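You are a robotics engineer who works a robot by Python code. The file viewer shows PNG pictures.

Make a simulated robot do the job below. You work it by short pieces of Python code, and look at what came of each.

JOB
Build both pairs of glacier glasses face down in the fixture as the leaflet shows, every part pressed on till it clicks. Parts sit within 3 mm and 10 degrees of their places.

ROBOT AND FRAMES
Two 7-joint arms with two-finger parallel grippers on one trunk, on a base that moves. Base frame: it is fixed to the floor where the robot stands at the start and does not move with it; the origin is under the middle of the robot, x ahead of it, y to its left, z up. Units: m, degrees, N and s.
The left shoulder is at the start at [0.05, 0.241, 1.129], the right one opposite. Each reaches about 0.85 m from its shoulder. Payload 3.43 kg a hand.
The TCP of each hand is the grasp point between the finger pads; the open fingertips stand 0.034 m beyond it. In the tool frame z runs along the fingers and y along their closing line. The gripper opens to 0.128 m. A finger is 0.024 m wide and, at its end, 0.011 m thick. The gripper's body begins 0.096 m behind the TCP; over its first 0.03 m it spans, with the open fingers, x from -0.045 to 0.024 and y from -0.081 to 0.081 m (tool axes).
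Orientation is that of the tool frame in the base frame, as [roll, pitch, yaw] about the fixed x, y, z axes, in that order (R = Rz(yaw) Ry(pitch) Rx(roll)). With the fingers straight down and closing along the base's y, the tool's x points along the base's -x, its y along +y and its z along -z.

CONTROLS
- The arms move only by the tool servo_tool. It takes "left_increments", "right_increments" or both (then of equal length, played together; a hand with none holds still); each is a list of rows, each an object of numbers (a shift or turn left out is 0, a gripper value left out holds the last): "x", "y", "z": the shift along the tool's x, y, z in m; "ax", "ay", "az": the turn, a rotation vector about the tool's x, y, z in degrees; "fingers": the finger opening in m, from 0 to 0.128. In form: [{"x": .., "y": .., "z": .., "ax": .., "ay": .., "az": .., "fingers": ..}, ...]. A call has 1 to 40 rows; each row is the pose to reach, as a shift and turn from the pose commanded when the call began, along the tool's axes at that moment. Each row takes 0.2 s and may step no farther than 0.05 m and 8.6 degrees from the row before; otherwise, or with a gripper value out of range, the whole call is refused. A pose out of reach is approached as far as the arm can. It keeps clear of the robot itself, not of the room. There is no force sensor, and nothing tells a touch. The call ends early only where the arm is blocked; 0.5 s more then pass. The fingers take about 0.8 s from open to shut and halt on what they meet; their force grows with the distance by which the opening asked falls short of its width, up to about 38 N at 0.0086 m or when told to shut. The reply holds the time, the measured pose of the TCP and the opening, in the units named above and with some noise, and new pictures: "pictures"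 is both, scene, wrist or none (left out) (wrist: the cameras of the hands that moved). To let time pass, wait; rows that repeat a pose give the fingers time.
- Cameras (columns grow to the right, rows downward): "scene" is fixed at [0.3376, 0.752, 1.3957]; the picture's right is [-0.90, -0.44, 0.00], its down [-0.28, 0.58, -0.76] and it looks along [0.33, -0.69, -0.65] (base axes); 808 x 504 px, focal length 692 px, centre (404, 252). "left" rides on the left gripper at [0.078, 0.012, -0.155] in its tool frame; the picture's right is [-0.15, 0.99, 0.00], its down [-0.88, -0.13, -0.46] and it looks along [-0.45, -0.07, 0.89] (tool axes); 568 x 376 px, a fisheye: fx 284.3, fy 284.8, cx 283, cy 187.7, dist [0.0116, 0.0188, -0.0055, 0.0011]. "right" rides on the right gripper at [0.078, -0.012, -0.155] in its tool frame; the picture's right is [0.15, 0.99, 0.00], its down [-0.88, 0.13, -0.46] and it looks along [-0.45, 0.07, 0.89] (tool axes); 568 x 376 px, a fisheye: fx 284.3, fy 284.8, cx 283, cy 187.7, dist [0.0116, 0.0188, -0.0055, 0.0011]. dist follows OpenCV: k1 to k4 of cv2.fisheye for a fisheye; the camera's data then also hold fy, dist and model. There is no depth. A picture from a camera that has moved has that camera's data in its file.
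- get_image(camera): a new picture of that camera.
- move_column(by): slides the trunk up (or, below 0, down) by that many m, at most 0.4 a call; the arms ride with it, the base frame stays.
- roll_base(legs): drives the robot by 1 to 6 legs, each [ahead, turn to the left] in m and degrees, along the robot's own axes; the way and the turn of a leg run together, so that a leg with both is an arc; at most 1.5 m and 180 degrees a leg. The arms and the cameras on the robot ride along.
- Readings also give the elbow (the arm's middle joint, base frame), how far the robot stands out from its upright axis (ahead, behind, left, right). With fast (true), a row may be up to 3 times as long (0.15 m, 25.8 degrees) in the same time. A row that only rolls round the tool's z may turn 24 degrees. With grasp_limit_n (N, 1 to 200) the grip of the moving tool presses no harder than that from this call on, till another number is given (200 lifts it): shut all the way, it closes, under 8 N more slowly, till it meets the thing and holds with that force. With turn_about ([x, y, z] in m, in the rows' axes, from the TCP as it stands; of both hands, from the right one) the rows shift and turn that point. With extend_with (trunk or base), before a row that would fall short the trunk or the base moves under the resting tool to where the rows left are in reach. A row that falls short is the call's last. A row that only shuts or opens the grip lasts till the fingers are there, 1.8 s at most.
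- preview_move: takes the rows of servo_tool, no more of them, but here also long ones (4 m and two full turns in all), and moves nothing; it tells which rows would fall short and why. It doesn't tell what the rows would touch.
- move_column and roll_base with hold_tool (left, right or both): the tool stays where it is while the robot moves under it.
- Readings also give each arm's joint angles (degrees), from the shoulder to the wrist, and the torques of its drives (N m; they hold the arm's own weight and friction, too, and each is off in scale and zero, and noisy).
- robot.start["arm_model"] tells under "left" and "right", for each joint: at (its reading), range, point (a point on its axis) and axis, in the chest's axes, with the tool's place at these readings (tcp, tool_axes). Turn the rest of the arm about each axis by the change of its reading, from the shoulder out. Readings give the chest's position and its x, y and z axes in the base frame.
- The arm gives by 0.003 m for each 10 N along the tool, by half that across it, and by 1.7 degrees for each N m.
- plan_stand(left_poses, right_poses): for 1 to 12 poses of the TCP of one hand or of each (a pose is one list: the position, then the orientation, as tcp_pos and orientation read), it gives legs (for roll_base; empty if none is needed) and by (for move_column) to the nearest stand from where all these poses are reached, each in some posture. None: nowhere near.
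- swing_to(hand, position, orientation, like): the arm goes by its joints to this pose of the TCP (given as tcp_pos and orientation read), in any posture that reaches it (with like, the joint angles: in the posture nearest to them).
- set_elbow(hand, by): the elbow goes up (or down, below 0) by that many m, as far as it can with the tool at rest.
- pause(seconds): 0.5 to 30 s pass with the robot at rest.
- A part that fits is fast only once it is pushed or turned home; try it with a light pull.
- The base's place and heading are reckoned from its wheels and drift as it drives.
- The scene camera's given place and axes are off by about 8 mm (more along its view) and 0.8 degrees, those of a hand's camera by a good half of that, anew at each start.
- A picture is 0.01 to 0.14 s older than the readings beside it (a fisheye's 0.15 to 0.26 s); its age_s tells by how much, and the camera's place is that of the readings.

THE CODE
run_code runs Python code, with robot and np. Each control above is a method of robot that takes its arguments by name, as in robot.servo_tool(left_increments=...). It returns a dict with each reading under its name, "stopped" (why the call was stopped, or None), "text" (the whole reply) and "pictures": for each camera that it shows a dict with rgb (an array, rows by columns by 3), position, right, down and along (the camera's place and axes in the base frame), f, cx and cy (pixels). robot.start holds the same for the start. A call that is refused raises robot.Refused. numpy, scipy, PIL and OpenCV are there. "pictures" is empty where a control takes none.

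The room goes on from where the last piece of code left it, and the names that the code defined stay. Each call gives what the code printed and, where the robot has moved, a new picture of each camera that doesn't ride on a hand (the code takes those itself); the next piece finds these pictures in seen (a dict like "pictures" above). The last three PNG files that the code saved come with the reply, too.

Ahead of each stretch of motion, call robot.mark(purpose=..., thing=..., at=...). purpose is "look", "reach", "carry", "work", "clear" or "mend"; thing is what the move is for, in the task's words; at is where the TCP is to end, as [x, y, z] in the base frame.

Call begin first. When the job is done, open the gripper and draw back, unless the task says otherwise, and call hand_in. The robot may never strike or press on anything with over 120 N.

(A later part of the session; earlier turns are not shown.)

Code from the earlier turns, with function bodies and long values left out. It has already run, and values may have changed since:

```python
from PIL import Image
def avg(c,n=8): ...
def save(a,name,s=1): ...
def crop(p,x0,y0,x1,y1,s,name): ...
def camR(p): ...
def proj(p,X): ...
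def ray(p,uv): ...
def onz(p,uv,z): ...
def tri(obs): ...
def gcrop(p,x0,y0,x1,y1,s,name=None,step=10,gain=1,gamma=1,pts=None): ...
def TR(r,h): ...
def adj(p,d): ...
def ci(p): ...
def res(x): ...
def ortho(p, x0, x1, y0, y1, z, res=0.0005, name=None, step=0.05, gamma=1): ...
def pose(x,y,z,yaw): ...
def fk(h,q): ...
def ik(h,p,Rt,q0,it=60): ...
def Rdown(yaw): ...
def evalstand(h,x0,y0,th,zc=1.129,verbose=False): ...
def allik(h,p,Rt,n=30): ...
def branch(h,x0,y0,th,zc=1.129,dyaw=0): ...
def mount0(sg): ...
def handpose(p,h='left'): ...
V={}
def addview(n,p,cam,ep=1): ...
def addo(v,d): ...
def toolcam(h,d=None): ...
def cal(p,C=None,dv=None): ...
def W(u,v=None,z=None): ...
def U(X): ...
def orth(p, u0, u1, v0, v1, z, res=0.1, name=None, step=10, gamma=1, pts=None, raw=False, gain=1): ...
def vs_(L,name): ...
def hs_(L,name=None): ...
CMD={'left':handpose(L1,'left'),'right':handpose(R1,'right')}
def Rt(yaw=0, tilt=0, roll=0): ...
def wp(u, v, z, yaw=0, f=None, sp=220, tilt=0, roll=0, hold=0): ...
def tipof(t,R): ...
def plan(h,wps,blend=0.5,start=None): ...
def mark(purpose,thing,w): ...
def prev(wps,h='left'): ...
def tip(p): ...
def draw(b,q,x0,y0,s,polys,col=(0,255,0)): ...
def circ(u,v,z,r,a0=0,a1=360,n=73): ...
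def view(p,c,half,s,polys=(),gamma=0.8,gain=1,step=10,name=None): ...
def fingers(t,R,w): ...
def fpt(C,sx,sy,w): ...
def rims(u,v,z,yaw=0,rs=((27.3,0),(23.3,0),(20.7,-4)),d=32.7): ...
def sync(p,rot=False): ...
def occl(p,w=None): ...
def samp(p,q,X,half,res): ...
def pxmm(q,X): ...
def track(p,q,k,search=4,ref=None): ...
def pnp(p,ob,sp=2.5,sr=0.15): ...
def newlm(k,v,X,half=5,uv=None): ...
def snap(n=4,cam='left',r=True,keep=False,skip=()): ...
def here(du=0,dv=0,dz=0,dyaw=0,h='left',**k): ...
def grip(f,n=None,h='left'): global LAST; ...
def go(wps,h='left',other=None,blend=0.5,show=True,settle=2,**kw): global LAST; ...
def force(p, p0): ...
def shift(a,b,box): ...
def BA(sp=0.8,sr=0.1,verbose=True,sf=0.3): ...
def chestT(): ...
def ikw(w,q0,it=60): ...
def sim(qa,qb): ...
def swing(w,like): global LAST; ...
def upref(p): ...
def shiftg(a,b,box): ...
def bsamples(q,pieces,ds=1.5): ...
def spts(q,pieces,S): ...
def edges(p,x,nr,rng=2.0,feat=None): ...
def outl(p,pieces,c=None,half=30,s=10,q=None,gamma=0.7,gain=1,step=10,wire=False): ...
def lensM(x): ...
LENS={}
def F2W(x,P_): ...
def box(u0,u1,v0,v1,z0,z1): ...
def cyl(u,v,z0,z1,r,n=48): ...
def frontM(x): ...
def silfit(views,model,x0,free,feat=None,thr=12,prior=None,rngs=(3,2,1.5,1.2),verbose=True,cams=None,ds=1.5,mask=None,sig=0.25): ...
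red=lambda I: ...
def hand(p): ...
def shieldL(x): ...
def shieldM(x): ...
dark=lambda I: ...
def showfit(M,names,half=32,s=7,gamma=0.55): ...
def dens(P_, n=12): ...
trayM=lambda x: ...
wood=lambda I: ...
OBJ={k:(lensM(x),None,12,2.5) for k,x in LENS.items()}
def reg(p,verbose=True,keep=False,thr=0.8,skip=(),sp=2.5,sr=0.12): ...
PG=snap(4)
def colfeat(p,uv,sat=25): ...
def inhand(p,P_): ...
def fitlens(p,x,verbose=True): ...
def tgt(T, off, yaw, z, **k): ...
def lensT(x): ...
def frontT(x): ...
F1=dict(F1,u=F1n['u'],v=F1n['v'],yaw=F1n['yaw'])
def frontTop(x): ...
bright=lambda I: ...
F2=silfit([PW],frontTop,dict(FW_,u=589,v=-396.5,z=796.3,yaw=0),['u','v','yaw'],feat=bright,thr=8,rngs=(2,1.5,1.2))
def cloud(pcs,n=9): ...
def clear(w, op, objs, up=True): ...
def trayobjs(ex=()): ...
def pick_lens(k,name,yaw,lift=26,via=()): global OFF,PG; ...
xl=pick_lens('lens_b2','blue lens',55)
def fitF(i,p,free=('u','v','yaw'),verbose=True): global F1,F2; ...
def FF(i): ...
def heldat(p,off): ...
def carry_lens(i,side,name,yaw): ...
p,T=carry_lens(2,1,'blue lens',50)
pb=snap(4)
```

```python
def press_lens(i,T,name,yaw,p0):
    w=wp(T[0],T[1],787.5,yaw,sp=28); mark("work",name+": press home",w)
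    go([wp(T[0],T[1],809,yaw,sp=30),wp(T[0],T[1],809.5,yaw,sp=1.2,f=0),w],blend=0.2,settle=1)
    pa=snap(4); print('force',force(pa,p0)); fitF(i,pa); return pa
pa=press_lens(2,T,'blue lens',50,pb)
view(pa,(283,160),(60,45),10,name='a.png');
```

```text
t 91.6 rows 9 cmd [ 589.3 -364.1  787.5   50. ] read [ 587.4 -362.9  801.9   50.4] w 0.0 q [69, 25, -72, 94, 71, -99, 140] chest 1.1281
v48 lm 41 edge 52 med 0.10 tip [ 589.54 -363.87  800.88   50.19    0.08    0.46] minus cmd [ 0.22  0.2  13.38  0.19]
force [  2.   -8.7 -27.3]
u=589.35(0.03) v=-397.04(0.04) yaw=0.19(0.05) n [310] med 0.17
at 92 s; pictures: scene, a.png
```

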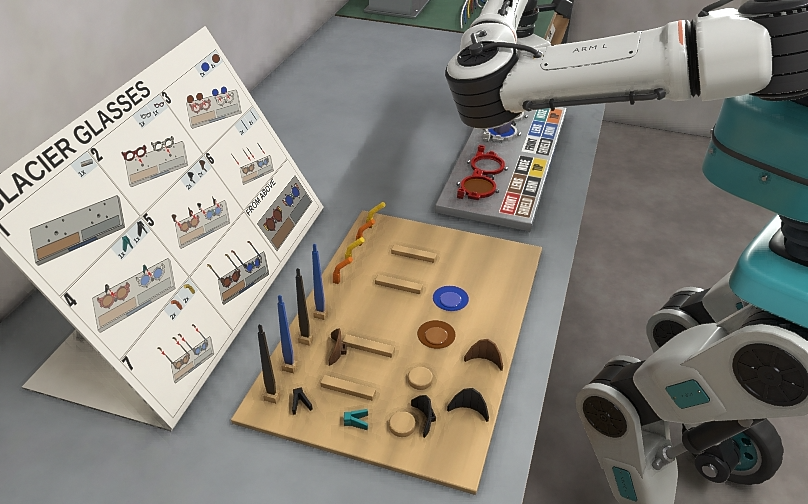

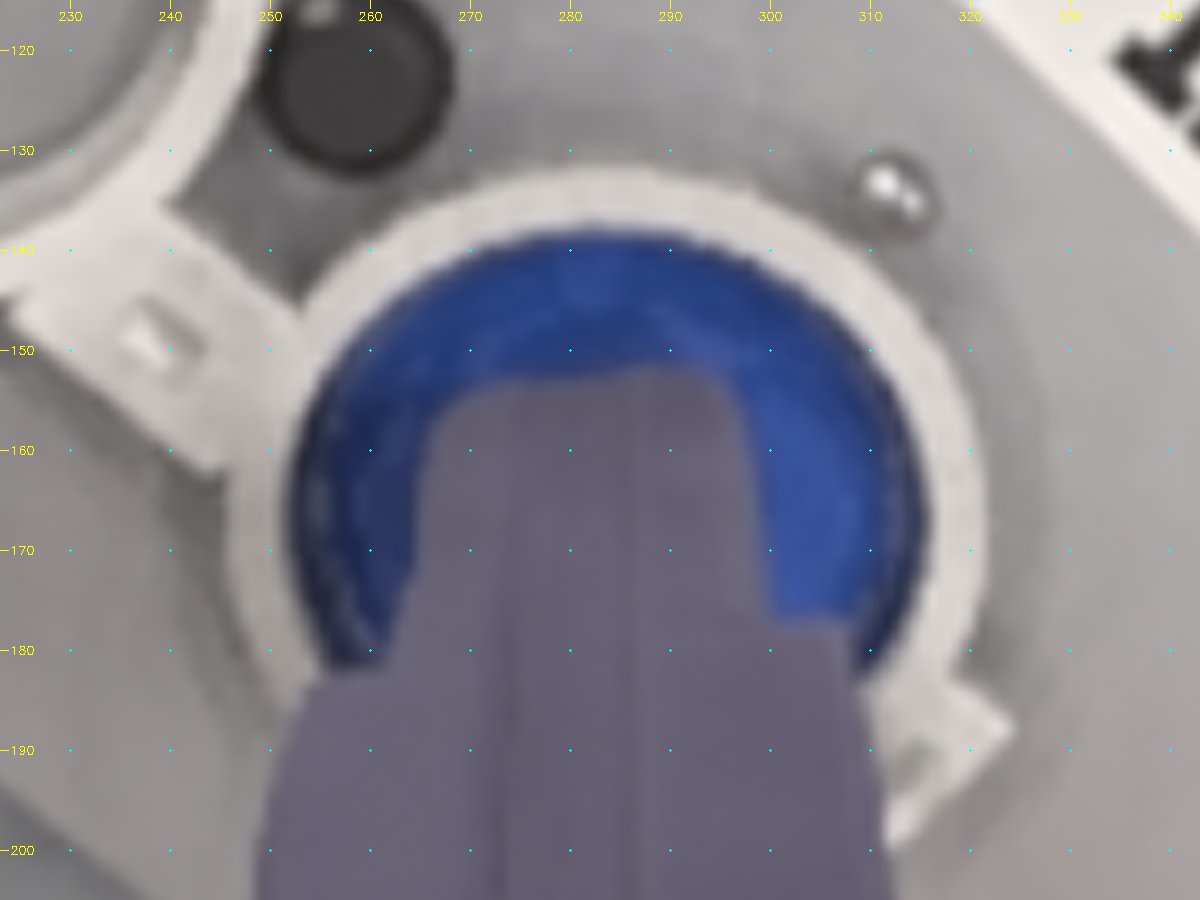

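```python
LAST=robot.pause(seconds=0.5); pa2=snap(5); print(force(pa2,pb),tipof(*TR(LAST,'left')).round(1))
fitF(2,pa2,('u','v','z','yaw')); F2['z']=796.3
hs_([view(x,(283,160),(45,45),9) for x in (pa,pa2)],'a.png');
```

```text
v49 lm 41 edge 52 med 0.08 tip [ 589.55 -363.89  800.77   50.19    0.1     0.41] minus cmd [ 0.23  0.19 13.27  0.19]
[  1.1  -7.8 -26.4] [ 587.3 -362.9  801.9   50.2    0.2    0.3]
u=589.22(0.05) v=-397.01(0.04) z=796.73(0.14) yaw=0.16(0.05) n [308] med 0.15
at 92 s; pictures: scene, a.png
```

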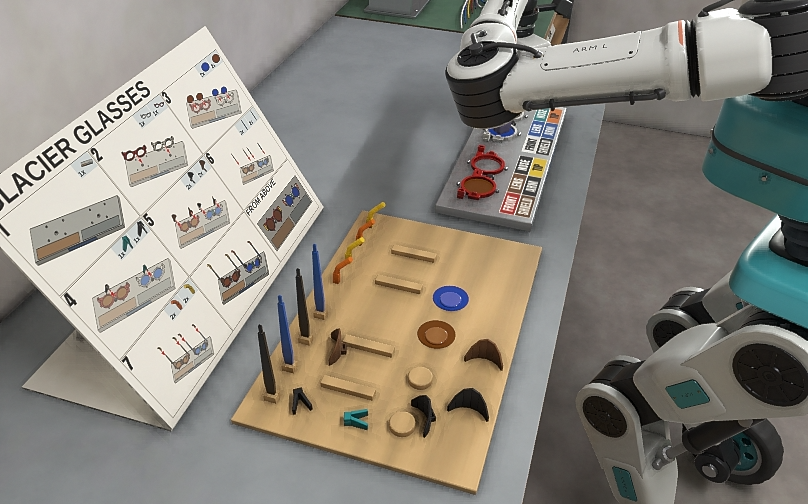

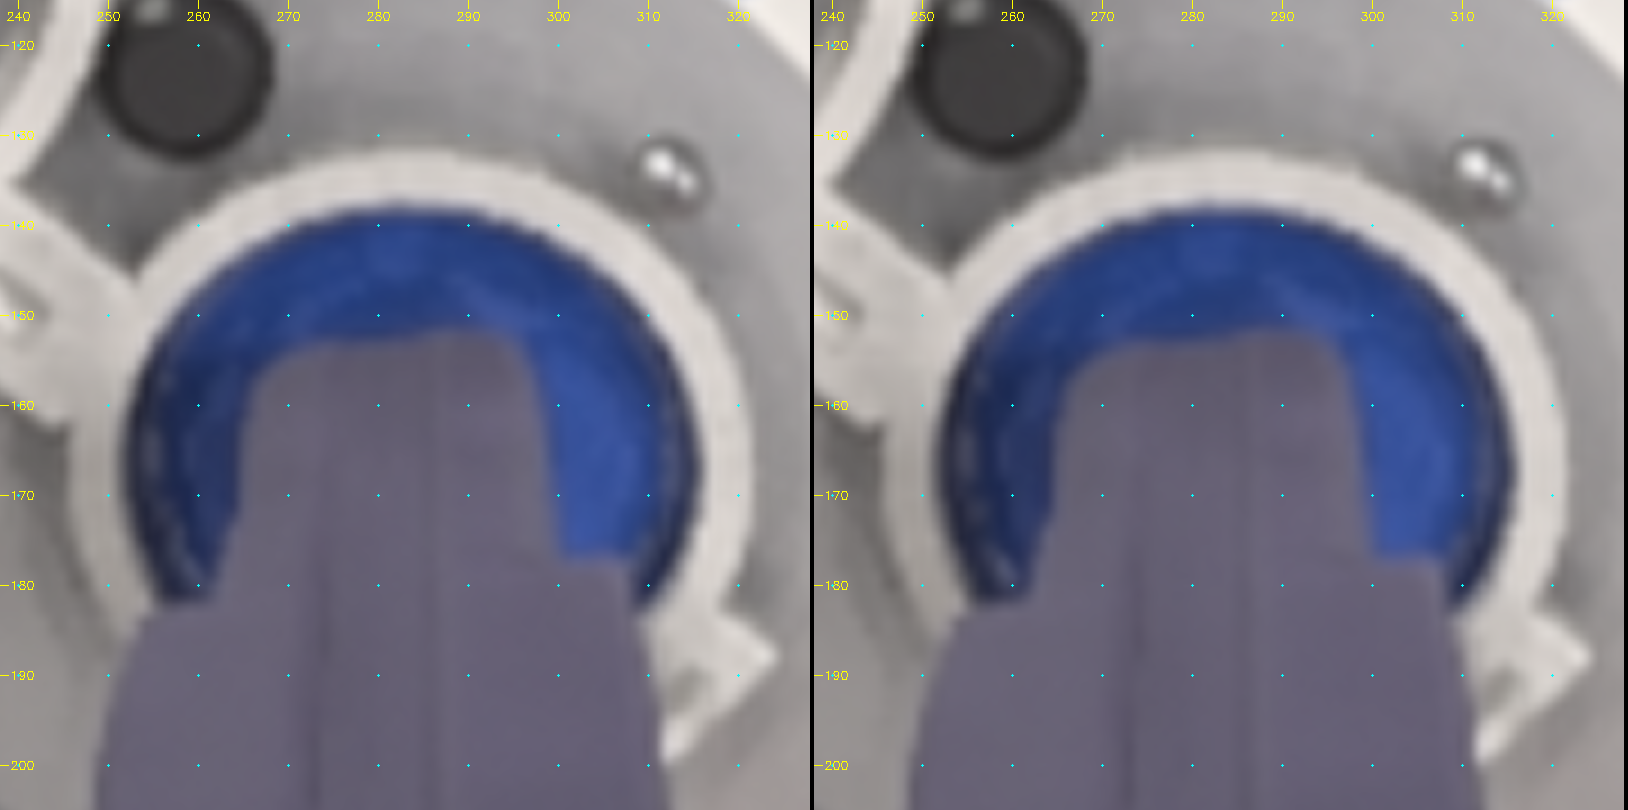

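```python
def pick_lens(k,name,yaw):
    global PG,OFF
    x=LENS[k]; mark("reach",name,wp(x['u'],x['v'],794.2,yaw))
    c=tipof(*CMD['left'])
    go([wp(c[0],c[1],825,c[3],sp=110),wp(x['u'],x['v'],836,yaw,f=55),wp(x['u'],x['v'],803,yaw,sp=90)],settle=2)
    p=snap(4); e=tip(p)-p['cmd']; assert np.abs(e[:3]).max()<4.5
    sync(p); go([wp(x['u'],x['v'],794.3,yaw,sp=25)],blend=0.2,settle=2,show=False)
    p=snap(3); z=tip(p)[2]
    if not 793.0<z<794.9: sync(p); go([here(dz=794.1-z,sp=10)],blend=0.1,settle=0,show=False)
    r=grip(0,15); OBJ.pop(k); PG=snap(4); assert 0.043<r['left_gripper_width']<0.046
    c=tip(PG); xl=silfit([PG],lensM,dict(x,u=c[0],v=c[1]),['u','v'],rngs=(2,1.5,1.2),ds=1); OFF=inhand(PG,W(xl['u'],xl['v'],xl['z'])); print('in hand',OFF.round(2)); OFF[1]=0
    return xl
xl=pick_lens('lens_br1','brown lens',-50); a=outl(PG,lensM(xl),half=(55,45),s=8)
p,T=carry_lens(1,-1,'brown lens',-50)
hs_([a,view(p,(283,165),(55,45),8)],'a.png');
```

```text
t 96.6 rows 22 cmd [565.3 129.8 803.  -50. ] read [562.1 130.6 802.8 -49.9] w 0.0546 q [58, 115, -81, 118, 93, -66, -20] chest 1.1301
v50 lm 2 edge 469 med 0.20 tip [565.4  130.17 800.52 -49.9    0.15   0.07] minus cmd [ 0.09  0.36 -2.48  0.1 ]
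v51 lm 1 edge 483 med 0.21 tip [564.31 129.83 794.91 -49.91   0.13   0.02] minus cmd [-1.    0.01  0.61  0.09]
t 99.4 w 0.0445 
v52 lm 1 edge 397 med 0.21 tip [565.35 130.22 793.74 -49.9    0.09   0.01] minus cmd [ 1.05  0.4  -0.36  0.1 ]
u=565.62(0.06) v=130.07(0.06) n [133] med 0.16
in hand [-0.29  0.11 -1.84]
t 102.9 rows 17 cmd [ 588.  -252.3  809.   -50. ] read [ 584.3 -253.6  811.4  -49.8] w 0.0445 q [66, 46, -70, 112, 76, -98, 38] chest 1.1278
v53 lm 33 edge 41 med 0.09 tip [ 587.53 -253.31  808.92  -49.82    0.11    0.21] minus cmd [-0.47 -1.   -0.08  0.18]
u=588.20(0.03) v=-219.54(0.04) yaw=-0.03(0.04) n [330] med 0.22
err [-0.47 -0.99]
v54 lm 32 edge 40 med 0.12 tip [ 588.94 -252.55  804.55  -49.83    0.16    0.18] minus cmd [ 0.94 -0.23  1.25  0.17]
u=588.17(0.03) v=-219.55(0.04) yaw=-0.03(0.04) n [329] med 0.20
err [ 0.98 -0.21]
at 104 s; pictures: scene, a.png
```

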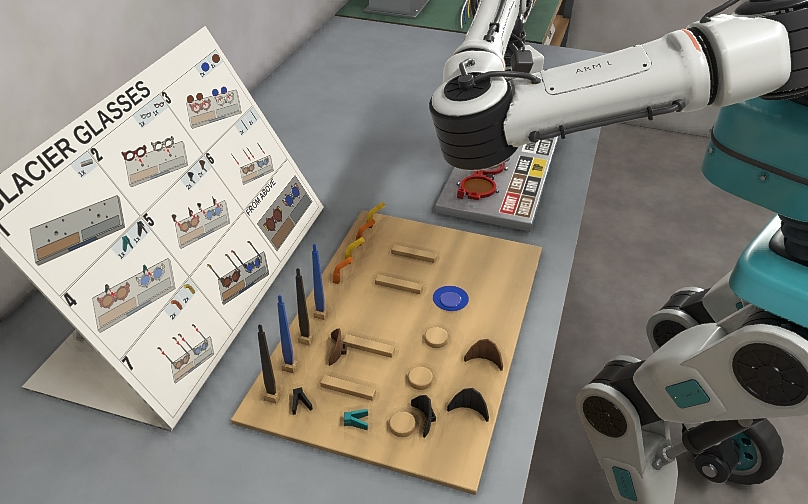

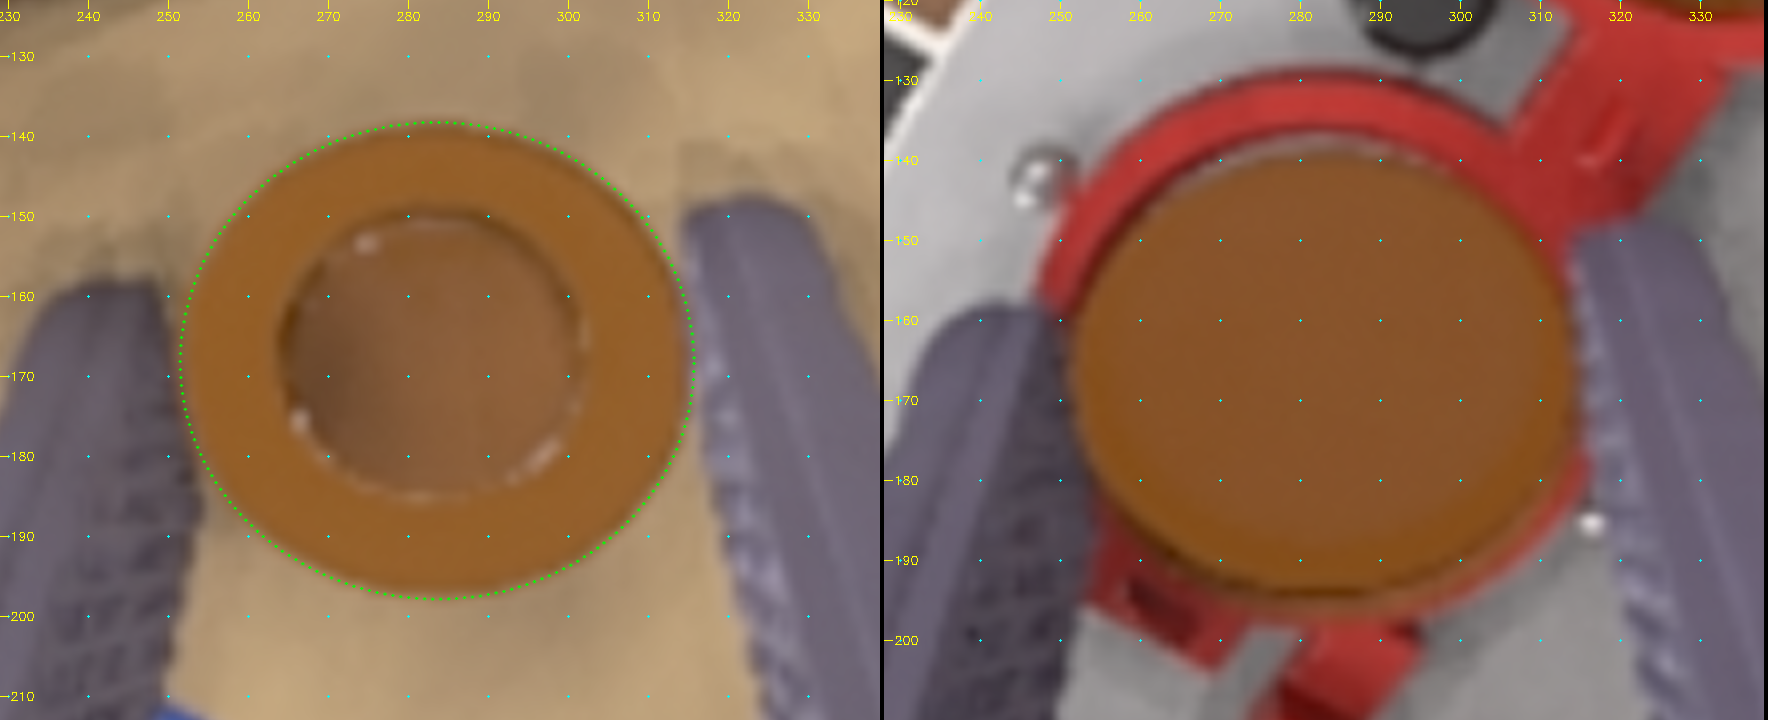

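```python
def trim(i,side,p,zt,tol=0.5,n=3):
    for it in range(n):
        T=U(F2W(FF(i),[0,33*side,0])); e=(heldat(p,OFF)-T)[:2]; z=tip(p)[2]
        if np.hypot(*e)<tol and z<zt+0.9: break
        go([here(du=-0.75*e[0],dv=-0.75*e[1],dz=(zt-z)*0.75,sp=10)],blend=0.1,settle=2,show=False)
        p=snap(4); fitF(i,p,verbose=False); T=U(F2W(FF(i),[0,33*side,0])); print('err',(heldat(p,OFF)-T)[:2].round(2),p['q'])
    return p,T
print(p['q']); p,T=trim(1,-1,p,803.2)
```

```text
[65.8, 46.1, -70.1, 111.8, 75.4, -97.6, 37.7]
v55 lm 31 edge 40 med 0.08 tip [ 588.63 -251.62  802.56  -49.82    0.17    0.19] minus cmd [1.37 0.53 0.27 0.18]
err [0.7  0.73] [65.6, 46.3, -70.2, 111.9, 75.2, -97.4, 37.6]
v56 lm 31 edge 39 med 0.09 tip [ 587.66 -251.82  802.56  -49.8     0.13    0.2 ] minus cmd [ 0.92  0.88 -0.2   0.2 ]
err [-0.23  0.49] [65.6, 46.3, -70.2, 112.1, 75.1, -97.4, 37.8]
v57 lm 32 edge 38 med 0.09 tip [ 587.77 -252.89  803.48  -49.83    0.17    0.18] minus cmd [0.86 0.18 0.24 0.17]
err [-0.18 -0.58] [65.7, 46.1, -70.2, 111.9, 75.2, -97.6, 37.9]
at 106 s; pictures: scene
```

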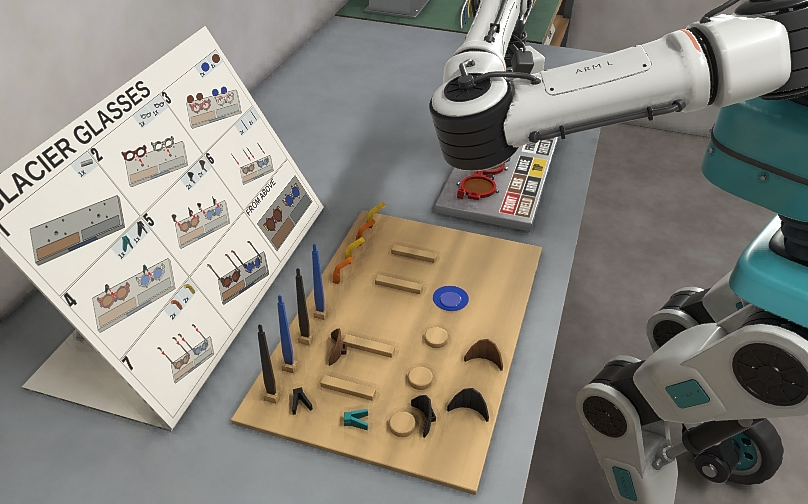

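```python
grip(58,200); pb=snap(4); fitF(1,pb)
hs_([view(pb,(283,166),(45,42),9,gamma=0.7),view(pb,(283,166),(45,42),9,[circ(T[0],T[1],802.6,23.3),circ(T[0],T[1],800.5,22.5)],gamma=0.7)],'a.png');
```

```text
t 106.9 w 0.0585 
v58 lm 29 edge 36 med 0.09 tip [ 587.85 -252.89  803.59  -49.82    0.21    0.17] minus cmd [0.94 0.18 0.34 0.18]
u=588.20(0.03) v=-219.51(0.04) yaw=0.04(0.04) n [386] med 0.22
at 107 s; pictures: scene, a.png
```

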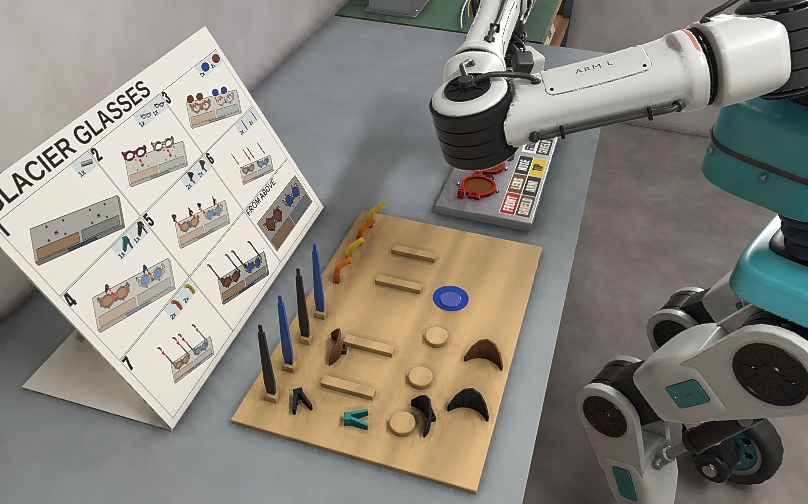

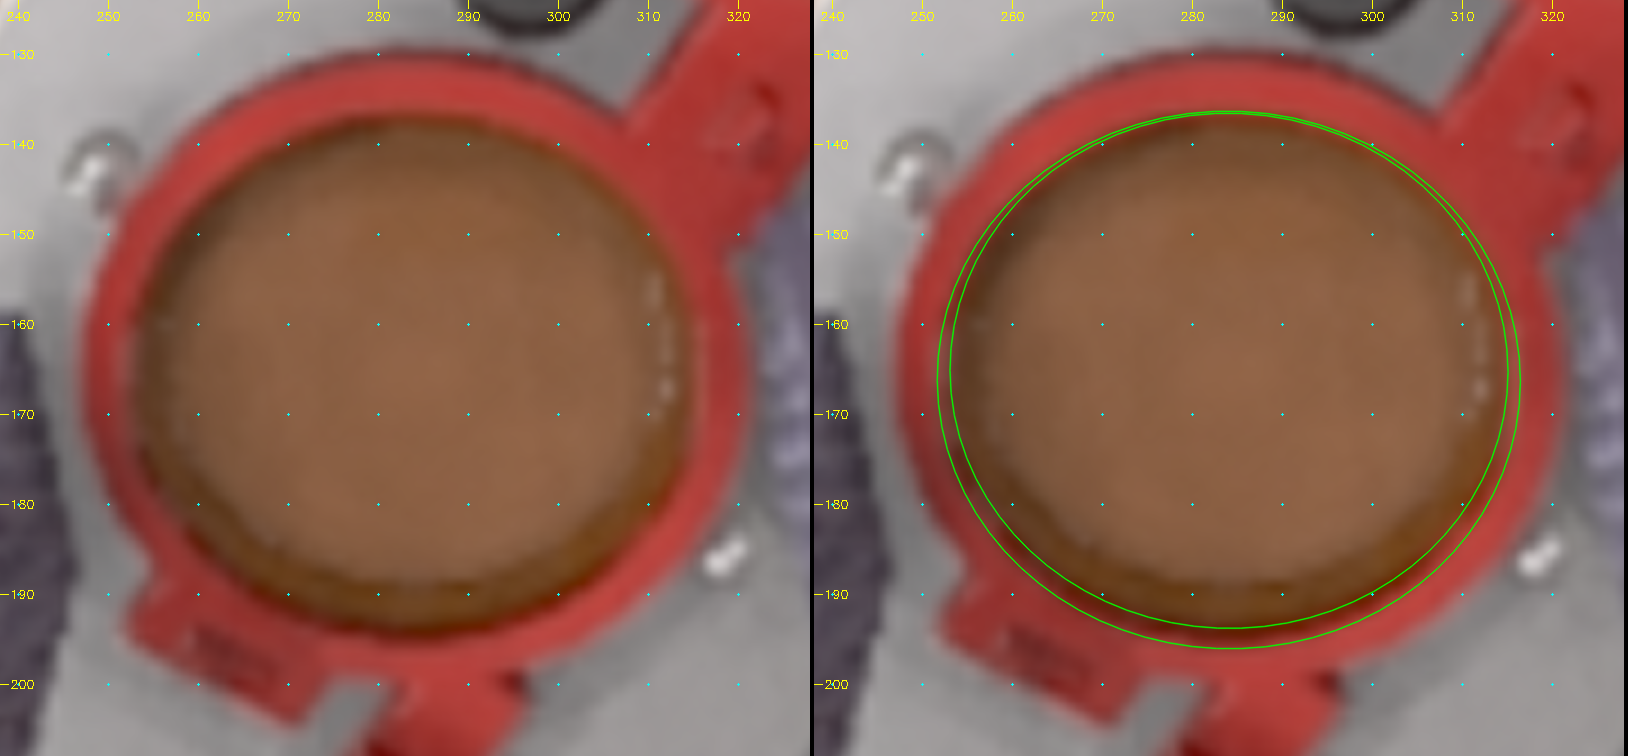

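```python
def press_lens(i,T,name,yaw,p0):
    sync(p0); w=wp(T[0],T[1],787.5,yaw,sp=28); mark("work",name+": press home",w)
    go([wp(T[0],T[1],809,yaw,sp=30),wp(T[0],T[1],809.5,yaw,sp=1.2,f=0),w],blend=0.2,settle=1)
    pa=snap(4); print('force',force(pa,p0)); z0=FF(i)['z']; dz=fitF(i,pa,('u','v','z','yaw'))['z']-z0; FF(i)['z']=z0; fitF(i,pa); print('lens top',round(tip(pa)[2]-dz,2)); return pa
pa=press_lens(1,T,'brown lens',-50,pb)
view(pa,(283,160),(60,45),10,name='a.png');
```

```text
t 108.8 rows 9 cmd [ 588.1 -252.5  787.5  -50. ] read [ 585.  -252.   800.9  -50. ] w 0.0003 q [65, 46, -70, 112, 75, -97, 37] chest 1.1279
v59 lm 39 edge 37 med 0.08 tip [ 587.74 -252.18  800.18  -49.87    0.38    0.06] minus cmd [-0.41  0.34 12.68  0.13]
force [  4.2  -4.1 -22.9]
u=588.29(0.05) v=-219.54(0.04) z=796.73(0.17) yaw=0.04(0.05) n [298] med 0.16
u=588.26(0.04) v=-219.54(0.04) yaw=0.04(0.05) n [300] med 0.18
lens top 800.37
at 109 s; pictures: scene, a.png
```

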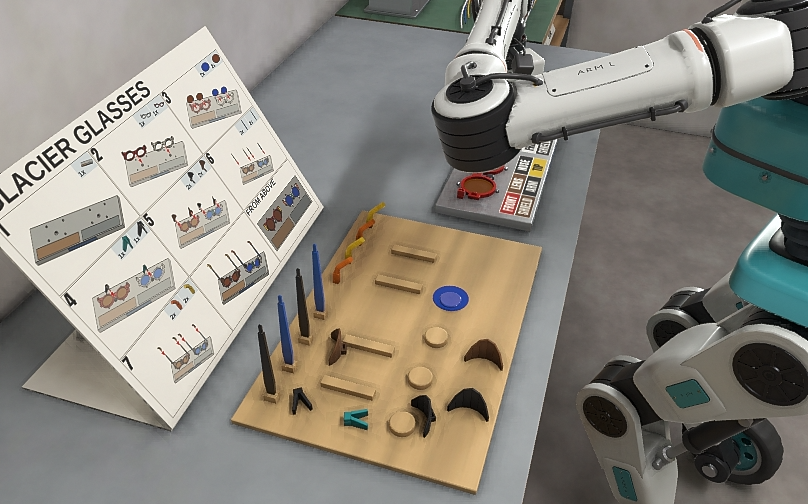

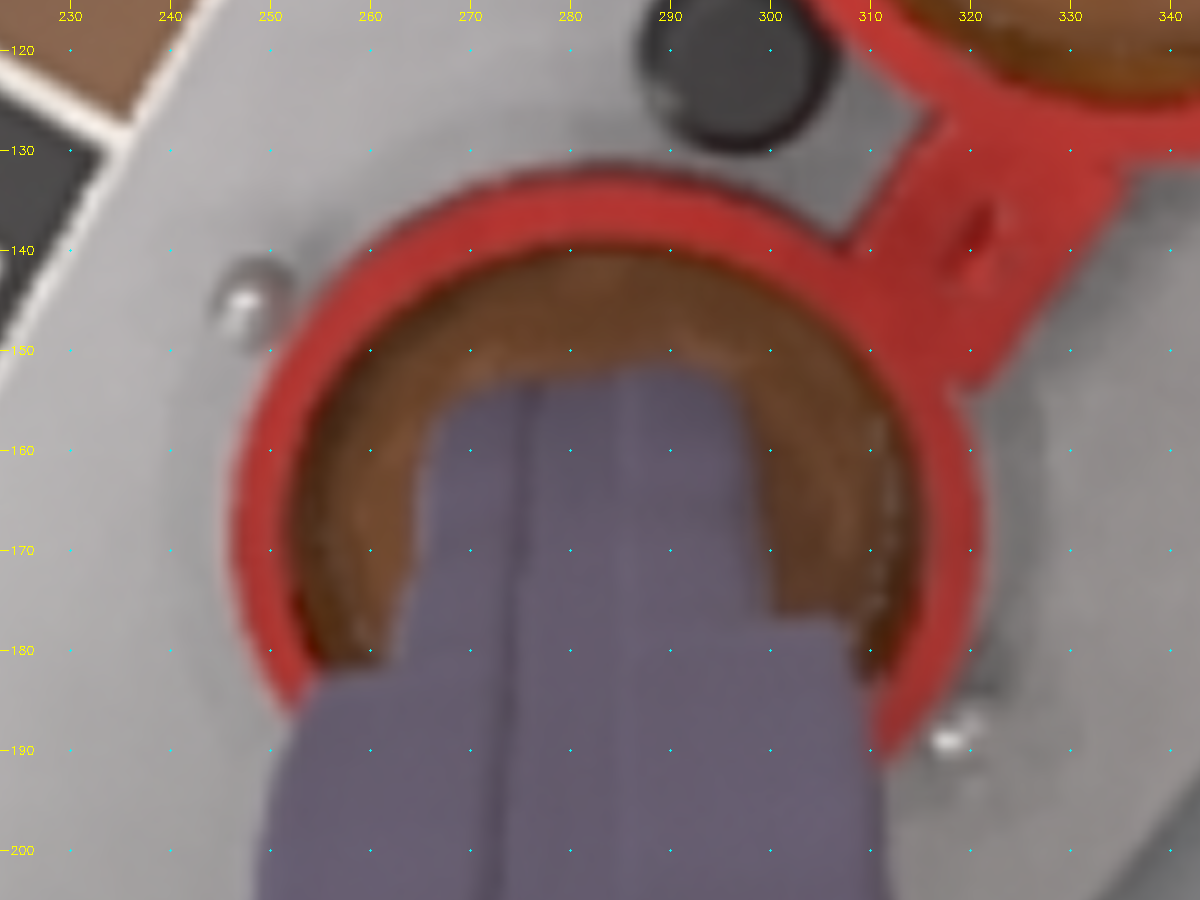

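```python
xl=pick_lens('lens_b1','blue lens',-50); a=outl(PG,lensM(xl),half=(55,45),s=8)
p,T=carry_lens(2,-1,'blue lens',-50); p,T=trim(2,-1,p,803.2,tol=0.65,n=2)
hs_([a,view(p,(283,165),(55,45),8)],'a.png');
```

```text
t 112.1 rows 16 cmd [565.2  63.8 803.  -50. ] read [561.6  64.4 805.4 -49.9] w 0.0546 q [58, 108, -76, 125, 88, -70, -6] chest 1.1308
v60 lm 1 edge 319 med 0.20 tip [564.23  63.68 802.78 -49.88  -0.1   -0.13] minus cmd [-1.01 -0.07 -0.22  0.12]
v61 lm 1 edge 318 med 0.20 tip [565.28  64.75 794.9  -49.94  -0.05  -0.15] minus cmd [0.04 0.99 0.6  0.06]
t 114.8 w 0.0443 
v62 lm 1 edge 241 med 0.23 tip [565.56  63.89 793.77 -49.91  -0.1   -0.14] minus cmd [ 0.28 -0.85 -0.33  0.09]
u=565.53(0.06) v=63.93(0.05) n [132] med 0.11
in hand [ 0.05  0.01 -1.58]
t 118.9 rows 20 cmd [ 589.3 -430.1  809.   -50. ] read [ 586.  -428.3  812.3  -50. ] w 0.0443 q [73, 14, -75, 80, 72, -98, 39] chest 1.13
v63 lm 21 edge 0 med 0.05 tip [ 589.55 -429.14  810.56  -49.84    0.18   -0.1 ] minus cmd [0.21 0.91 1.56 0.16]
u=588.97(0.03) v=-396.85(0.04) yaw=0.24(0.05) n [330] med 0.17
err [0.4  0.75]
v64 lm 21 edge 0 med 0.06 tip [ 588.38 -430.33  802.68  -49.88    0.15    0.1 ] minus cmd [-0.76 -0.44 -0.62  0.12]
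u=588.95(0.03) v=-396.83(0.03) yaw=0.23(0.04) n [356] med 0.17
err [-0.73 -0.46]
v65 lm 21 edge 0 med 0.06 tip [ 588.52 -430.28  802.91  -49.89    0.19   -0.04] minus cmd [-1.17 -0.74 -0.78  0.11]
err [-0.68 -0.43] [72.6, 13.6, -75.0, 79.9, 71.2, -97.1, 38.8]
v66 lm 21 edge 0 med 0.07 tip [ 590.27 -429.68  803.75  -49.84    0.19   -0.01] minus cmd [ 0.07 -0.46 -0.15  0.16]
err [0.89 0.13] [72.7, 13.6, -74.9, 79.9, 71.3, -97.2, 38.7]
at 122 s; pictures: scene, a.png
```

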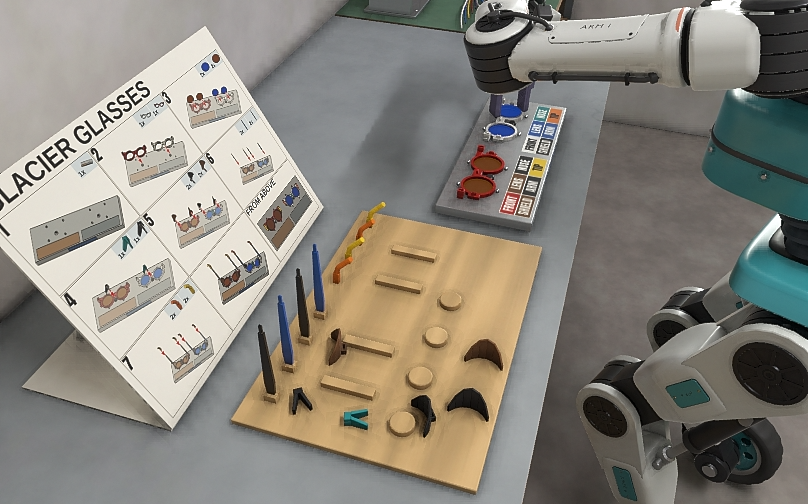

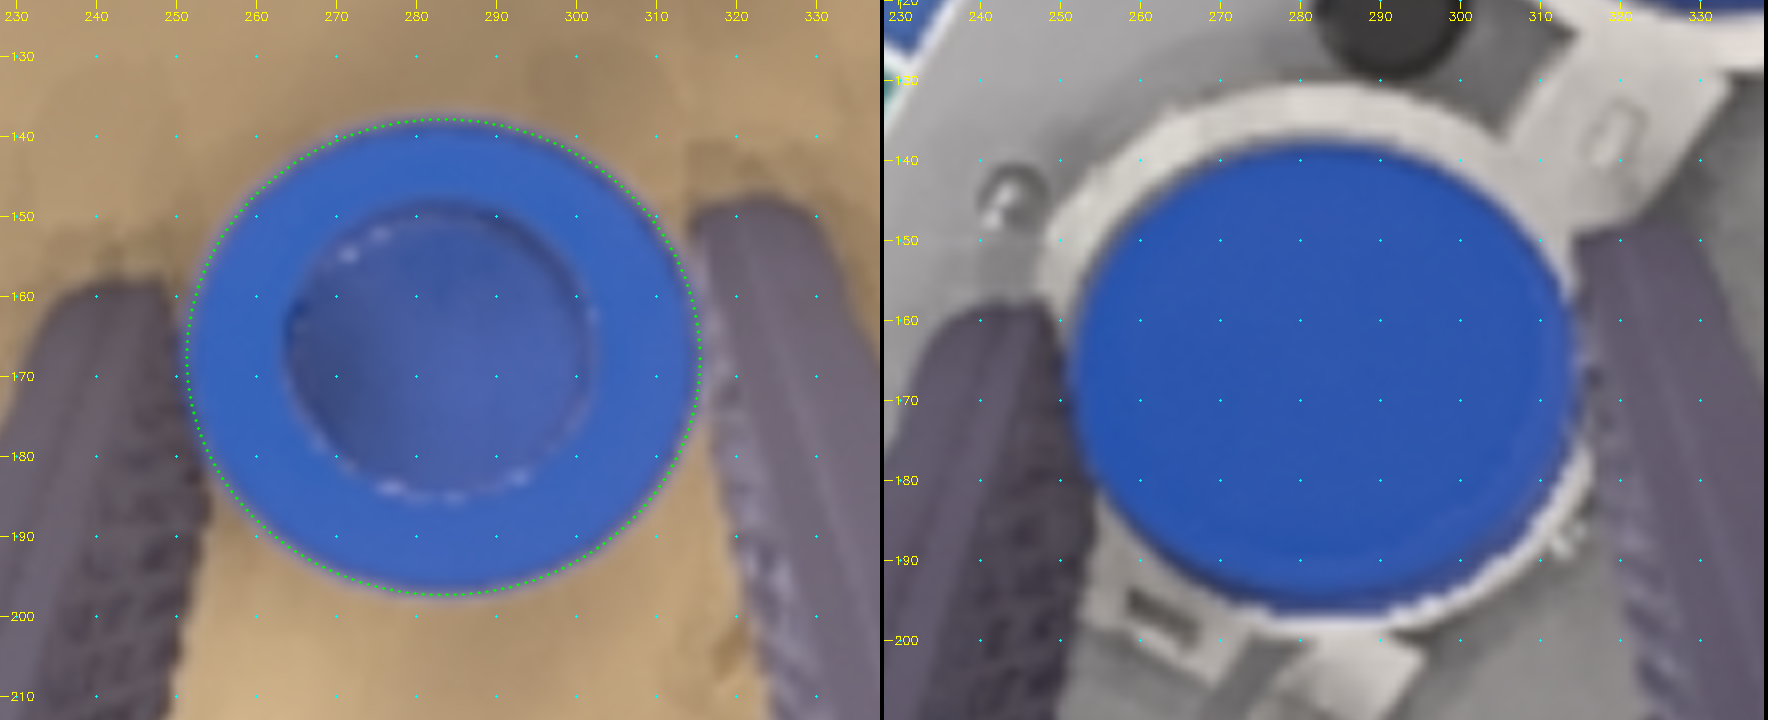

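```python
p,T=trim(2,-1,p,803.4,tol=0.65,n=2)
if np.hypot(*(heldat(p,OFF)-T)[:2])<0.68:
    grip(58,200); pb=snap(4); fitF(2,pb)
    hs_([view(pb,(283,166),(45,42),9,gamma=0.7),view(pb,(283,166),(45,42),9,[circ(T[0],T[1],802.6,23.3),circ(T[0],T[1],800.5,22.5)],gamma=0.7)],'a.png');
```

```text
v67 lm 21 edge 0 med 0.06 tip [ 589.53 -429.87  802.83  -49.83    0.24    0.04] minus cmd [ 0.01 -0.56 -0.81  0.17]
err [ 0.14 -0.06] [72.6, 13.6, -75.0, 80.0, 71.2, -97.1, 38.8]
t 123.1 w 0.0584 
v68 lm 19 edge 0 med 0.06 tip [ 589.33 -429.99  802.82  -49.87    0.24    0.05] minus cmd [-0.19 -0.67 -0.82  0.13]
u=589.04(0.03) v=-396.91(0.03) yaw=0.39(0.04) n [409] med 0.16
at 123 s; pictures: scene, a.png
```

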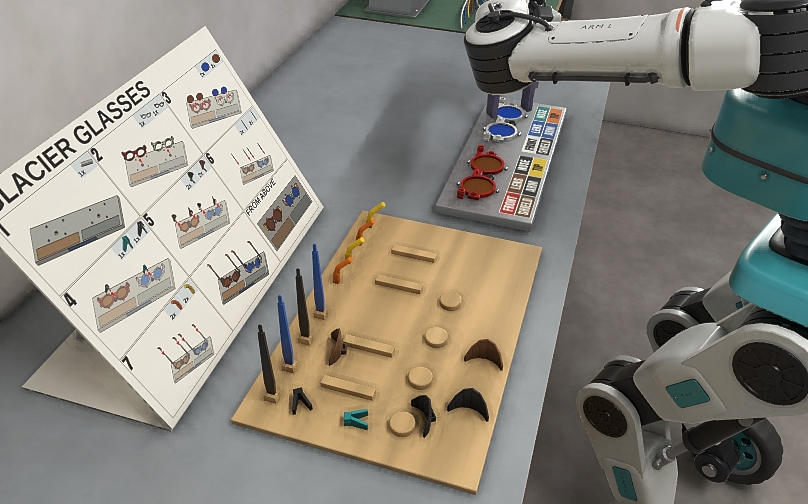

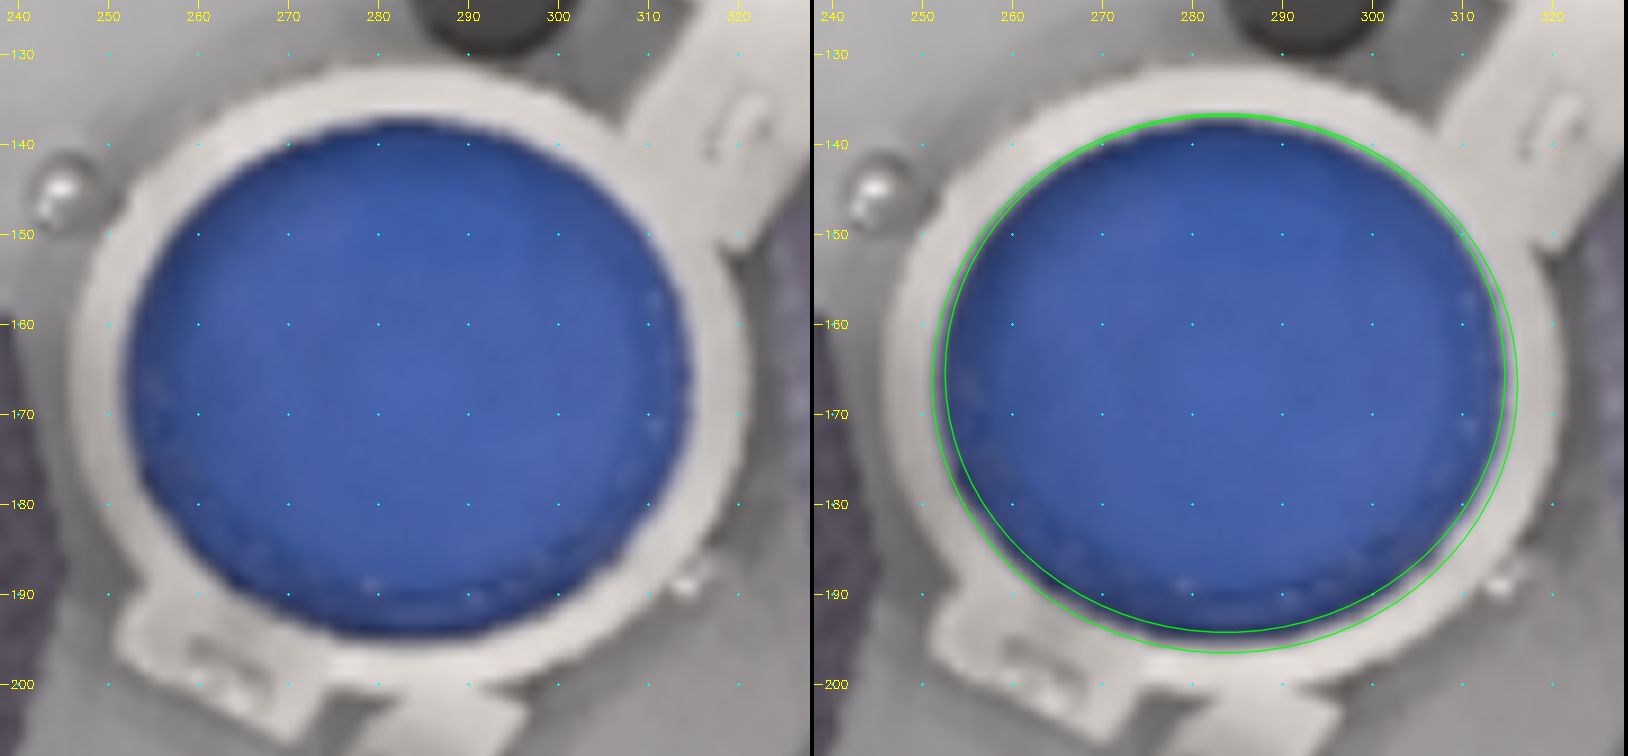

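```python
pa=press_lens(2,T,'blue lens',-50,pb)
S7=snap(6,'scene')
a=hs_([view(V[n] if isinstance(n,str) else n,(608,272,790),h,s,gamma=0.6) for n,h,s in [('v32',26,8),('v23',26,8),(S7,17,12),('v52',26,8)]])
b=hs_([view(V[n] if isinstance(n,str) else n,(678,268,790),h,s,gamma=0.4) for n,h,s in [('v43',26,8),('v21',26,8),(S7,17,12),('v51',26,8)]])
c=hs_([view(V[n] if isinstance(n,str) else n,(598,-397,804),h,s,gamma=1) for n,h,s in [('v47',17,12),('v68',17,12),('v29',17,12),('v34',17,12)]])
vs_([a,b,c],'a.png')
```

```text
t 125.2 rows 10 cmd [ 589.4 -429.8  787.5  -50. ] read [ 586.6 -429.   801.7  -49.8] w 0.0001 q [72, 13, -75, 79, 71, -97, 38] chest 1.1296
v69 lm 20 edge 0 med 0.07 tip [ 589.53 -429.33  800.7   -49.84    0.32   -0.12] minus cmd [ 0.18  0.44 13.2   0.16]
force [  4.3  -9.6 -27. ]
u=589.14(0.05) v=-397.11(0.04) z=796.50(0.15) yaw=0.45(0.05) n [313] med 0.16
u=589.18(0.04) v=-397.10(0.04) yaw=0.45(0.05) n [313] med 0.16
lens top 800.5
at 125 s; pictures: scene, a.png
```

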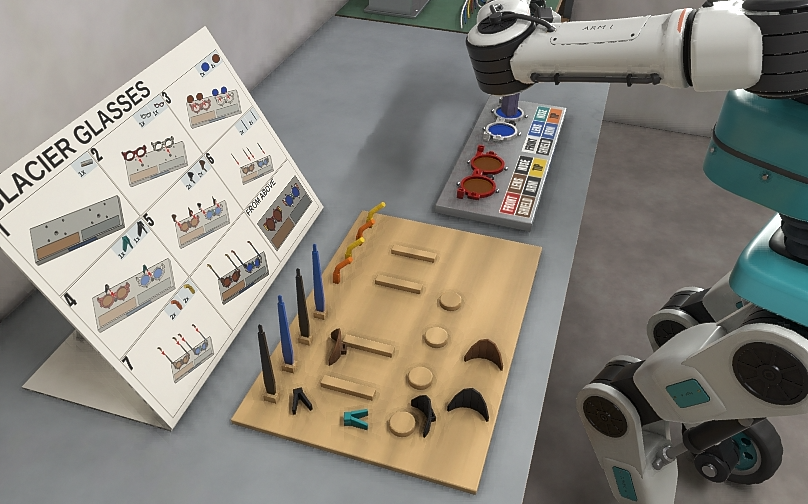

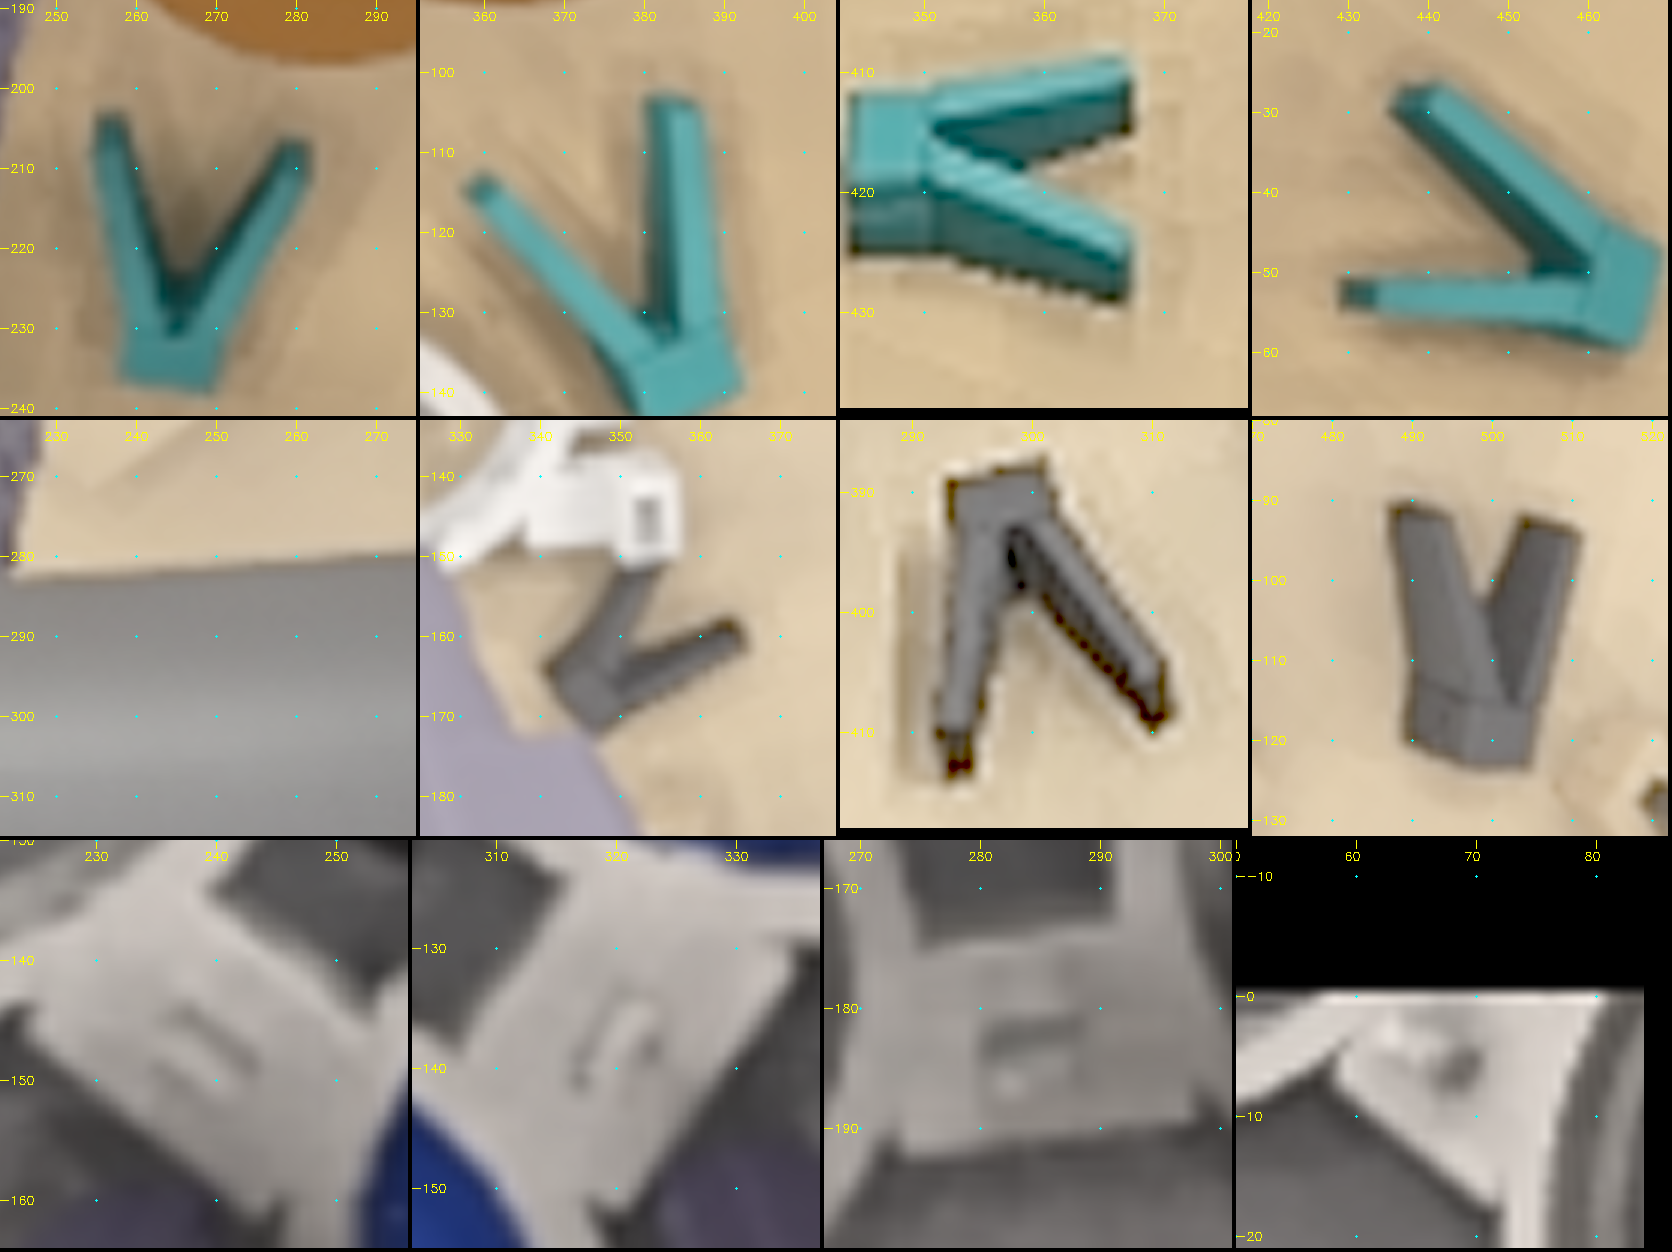

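```python
import inspect
names=[k for k,v in globals().items() if callable(v) and getattr(v,'__module__',None) in (None,'__main__','builtins') or (inspect.isfunction(v))]
import os,glob
print(sorted(glob.glob('*.png'),key=os.path.getmtime)[-60:]); print(os.getcwd())
for k,p in V.items():
    if p.get('cam')=='left':
        try: print(k,tip(p)[:4].round(0),p.get('w'),end=' | ')
        except Exception as e: pass
```

```text
['scene.png', 'left.png', 'right.png', 'leaf.png', 'tray.png', 'c.png', 'b.png', 'a.png']
/workdir/runs/start0
L0 [ 481.  258. 1039.   -8.] 127.9 | L1 [ 665. -141. 1039.  -26.] 127.9 | v1 [637.  18. 832.  -0.] None | v3 [639.  21. 796.  -0.] None | v5 [637.  21. 794.  -0.] 30.200000000000003 | v6 [ 591. -217.  811.    0.] 30.200000000000003 | v7 [ 589. -218.  800.   -0.] 30.200000000000003 | v8 [ 588. -219.  795.   -0.] 30.200000000000003 | v9 [ 588. -219.  796.   -0.] 30.200000000000003 | v10 [ 588. -220.  800.   -0.] 30.200000000000003 | v11 [ 589. -218.  796.   -0.] 30.200000000000003 | v12 [ 588. -218.  800.   -0.] 30.200000000000003 | v15 [ 589. -218.  796.   -0.] 30.200000000000003 | v16 [ 591. -218.  801.   -0.] 30.200000000000003 | v17 [ 589. -219.  797.   -0.] 36.0 | v18 [ 589. -219.  799.   -0.] 24.7 | v19 [ 589. -219.  799.   -0.] 24.6 | v20 [ 590. -220.  801.   -0.] 25.5 | v21 [640. 201. 883.   0.] 41.9 | v23 [637. 201. 795.  -0.] 41.9 | v24 [636. 201. 796.  -0.] 25.1 | v25 [ 590. -396.  807.    0.] 24.9 | v26 [ 590. -398.  798.   -0.] 24.9 | v27 [ 590. -398.  799.   -0.] 25.2 | v28 [ 590. -399.  801.   -0.] 25.3 | v29 [ 589. -397.  798.   -0.] 42.5 | v31 [565. 261. 822.  37.] 55.1 | v32 [565. 261. 795.  37.] 55.1 | v33 [566. 261. 794.  37.] 44.5 | v34 [ 590. -184.  806.   50.] 44.5 | v35 [ 590. -184.  803.   50.] 44.5 | v37 [ 592. -184.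  804.   51.] 52.699999999999996 | v38 [ 592. -185.  807.   50.] 52.699999999999996 | v39 [ 590. -184.  802.   52.] 52.699999999999996 | v40 [ 586. -185.  812.   52.] 0.0 | v41 [ 588. -186.  800.   50.] 0.0 | v42 [565. 197. 803.  55.] 55.1 | v43 [566. 196. 795.  55.] 55.1 | v44 [566. 196. 793.  55.] 44.1 | v45 [ 589. -365.  810.   50.] 44.1 | v46 [ 589. -364.  803.   50.] 44.1 | v47 [ 589. -364.  803.   50.] 58.1 | v48 [ 590. -364.  801.   50.] 0.0 | v49 [ 590. -364.  801.   50.] 0.0 | v50 [565. 130. 801. -50.] 54.6 | v51 [564. 130. 795. -50.] 54.6 | v52 [565. 130. 794. -50.] 44.5 | v53 [ 588. -253.  809.  -50.] 44.5 | v54 [ 589. -253.  805.  -50.] 44.5 | v55 [ 589. -252.  803.  -50.] 44.5 | v56 [ 588. -252.  803.  -50.] 44.5 | v57 [ 588. -253.  803.  -50.] 44.5 | v58 [ 588. -253.  804.  -50.] 58.5 | v59 [ 588. -252.  800.  -50.] 0.3 | v60 [564.  64. 803. -50.] 54.6 | v61 [565.  65. 795. -50.] 54.6 | v62 [566.  64. 794. -50.] 44.3 | v63 [ 590. -429.  811.  -50.] 44.3 | v64 [ 588. -430.  803.  -50.] 44.3 | v65 [ 589. -430.  803.  -50.] 44.3 | v66 [ 590. -430.  804.  -50.] 44.3 | v67 [ 590. -430.  803.  -50.] 44.3 | v68 [ 589. -430.  803.  -50.] 58.4 | v69 [ 590. -429.  801.  -50.] 0.1 |
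at 125 s; pictures: none, as the robot has not moved
```

```python
vs_([hs_([view(V[n],(608,272,790),30,8,gamma=0.6) for n in ['v31','v32','v23']]),hs_([view(V[n],(678,268,790),30,8,gamma=0.45) for n in ['v21','v23','v31']])],'a.png')
```

```text
at 125 s; pictures: a.png
```

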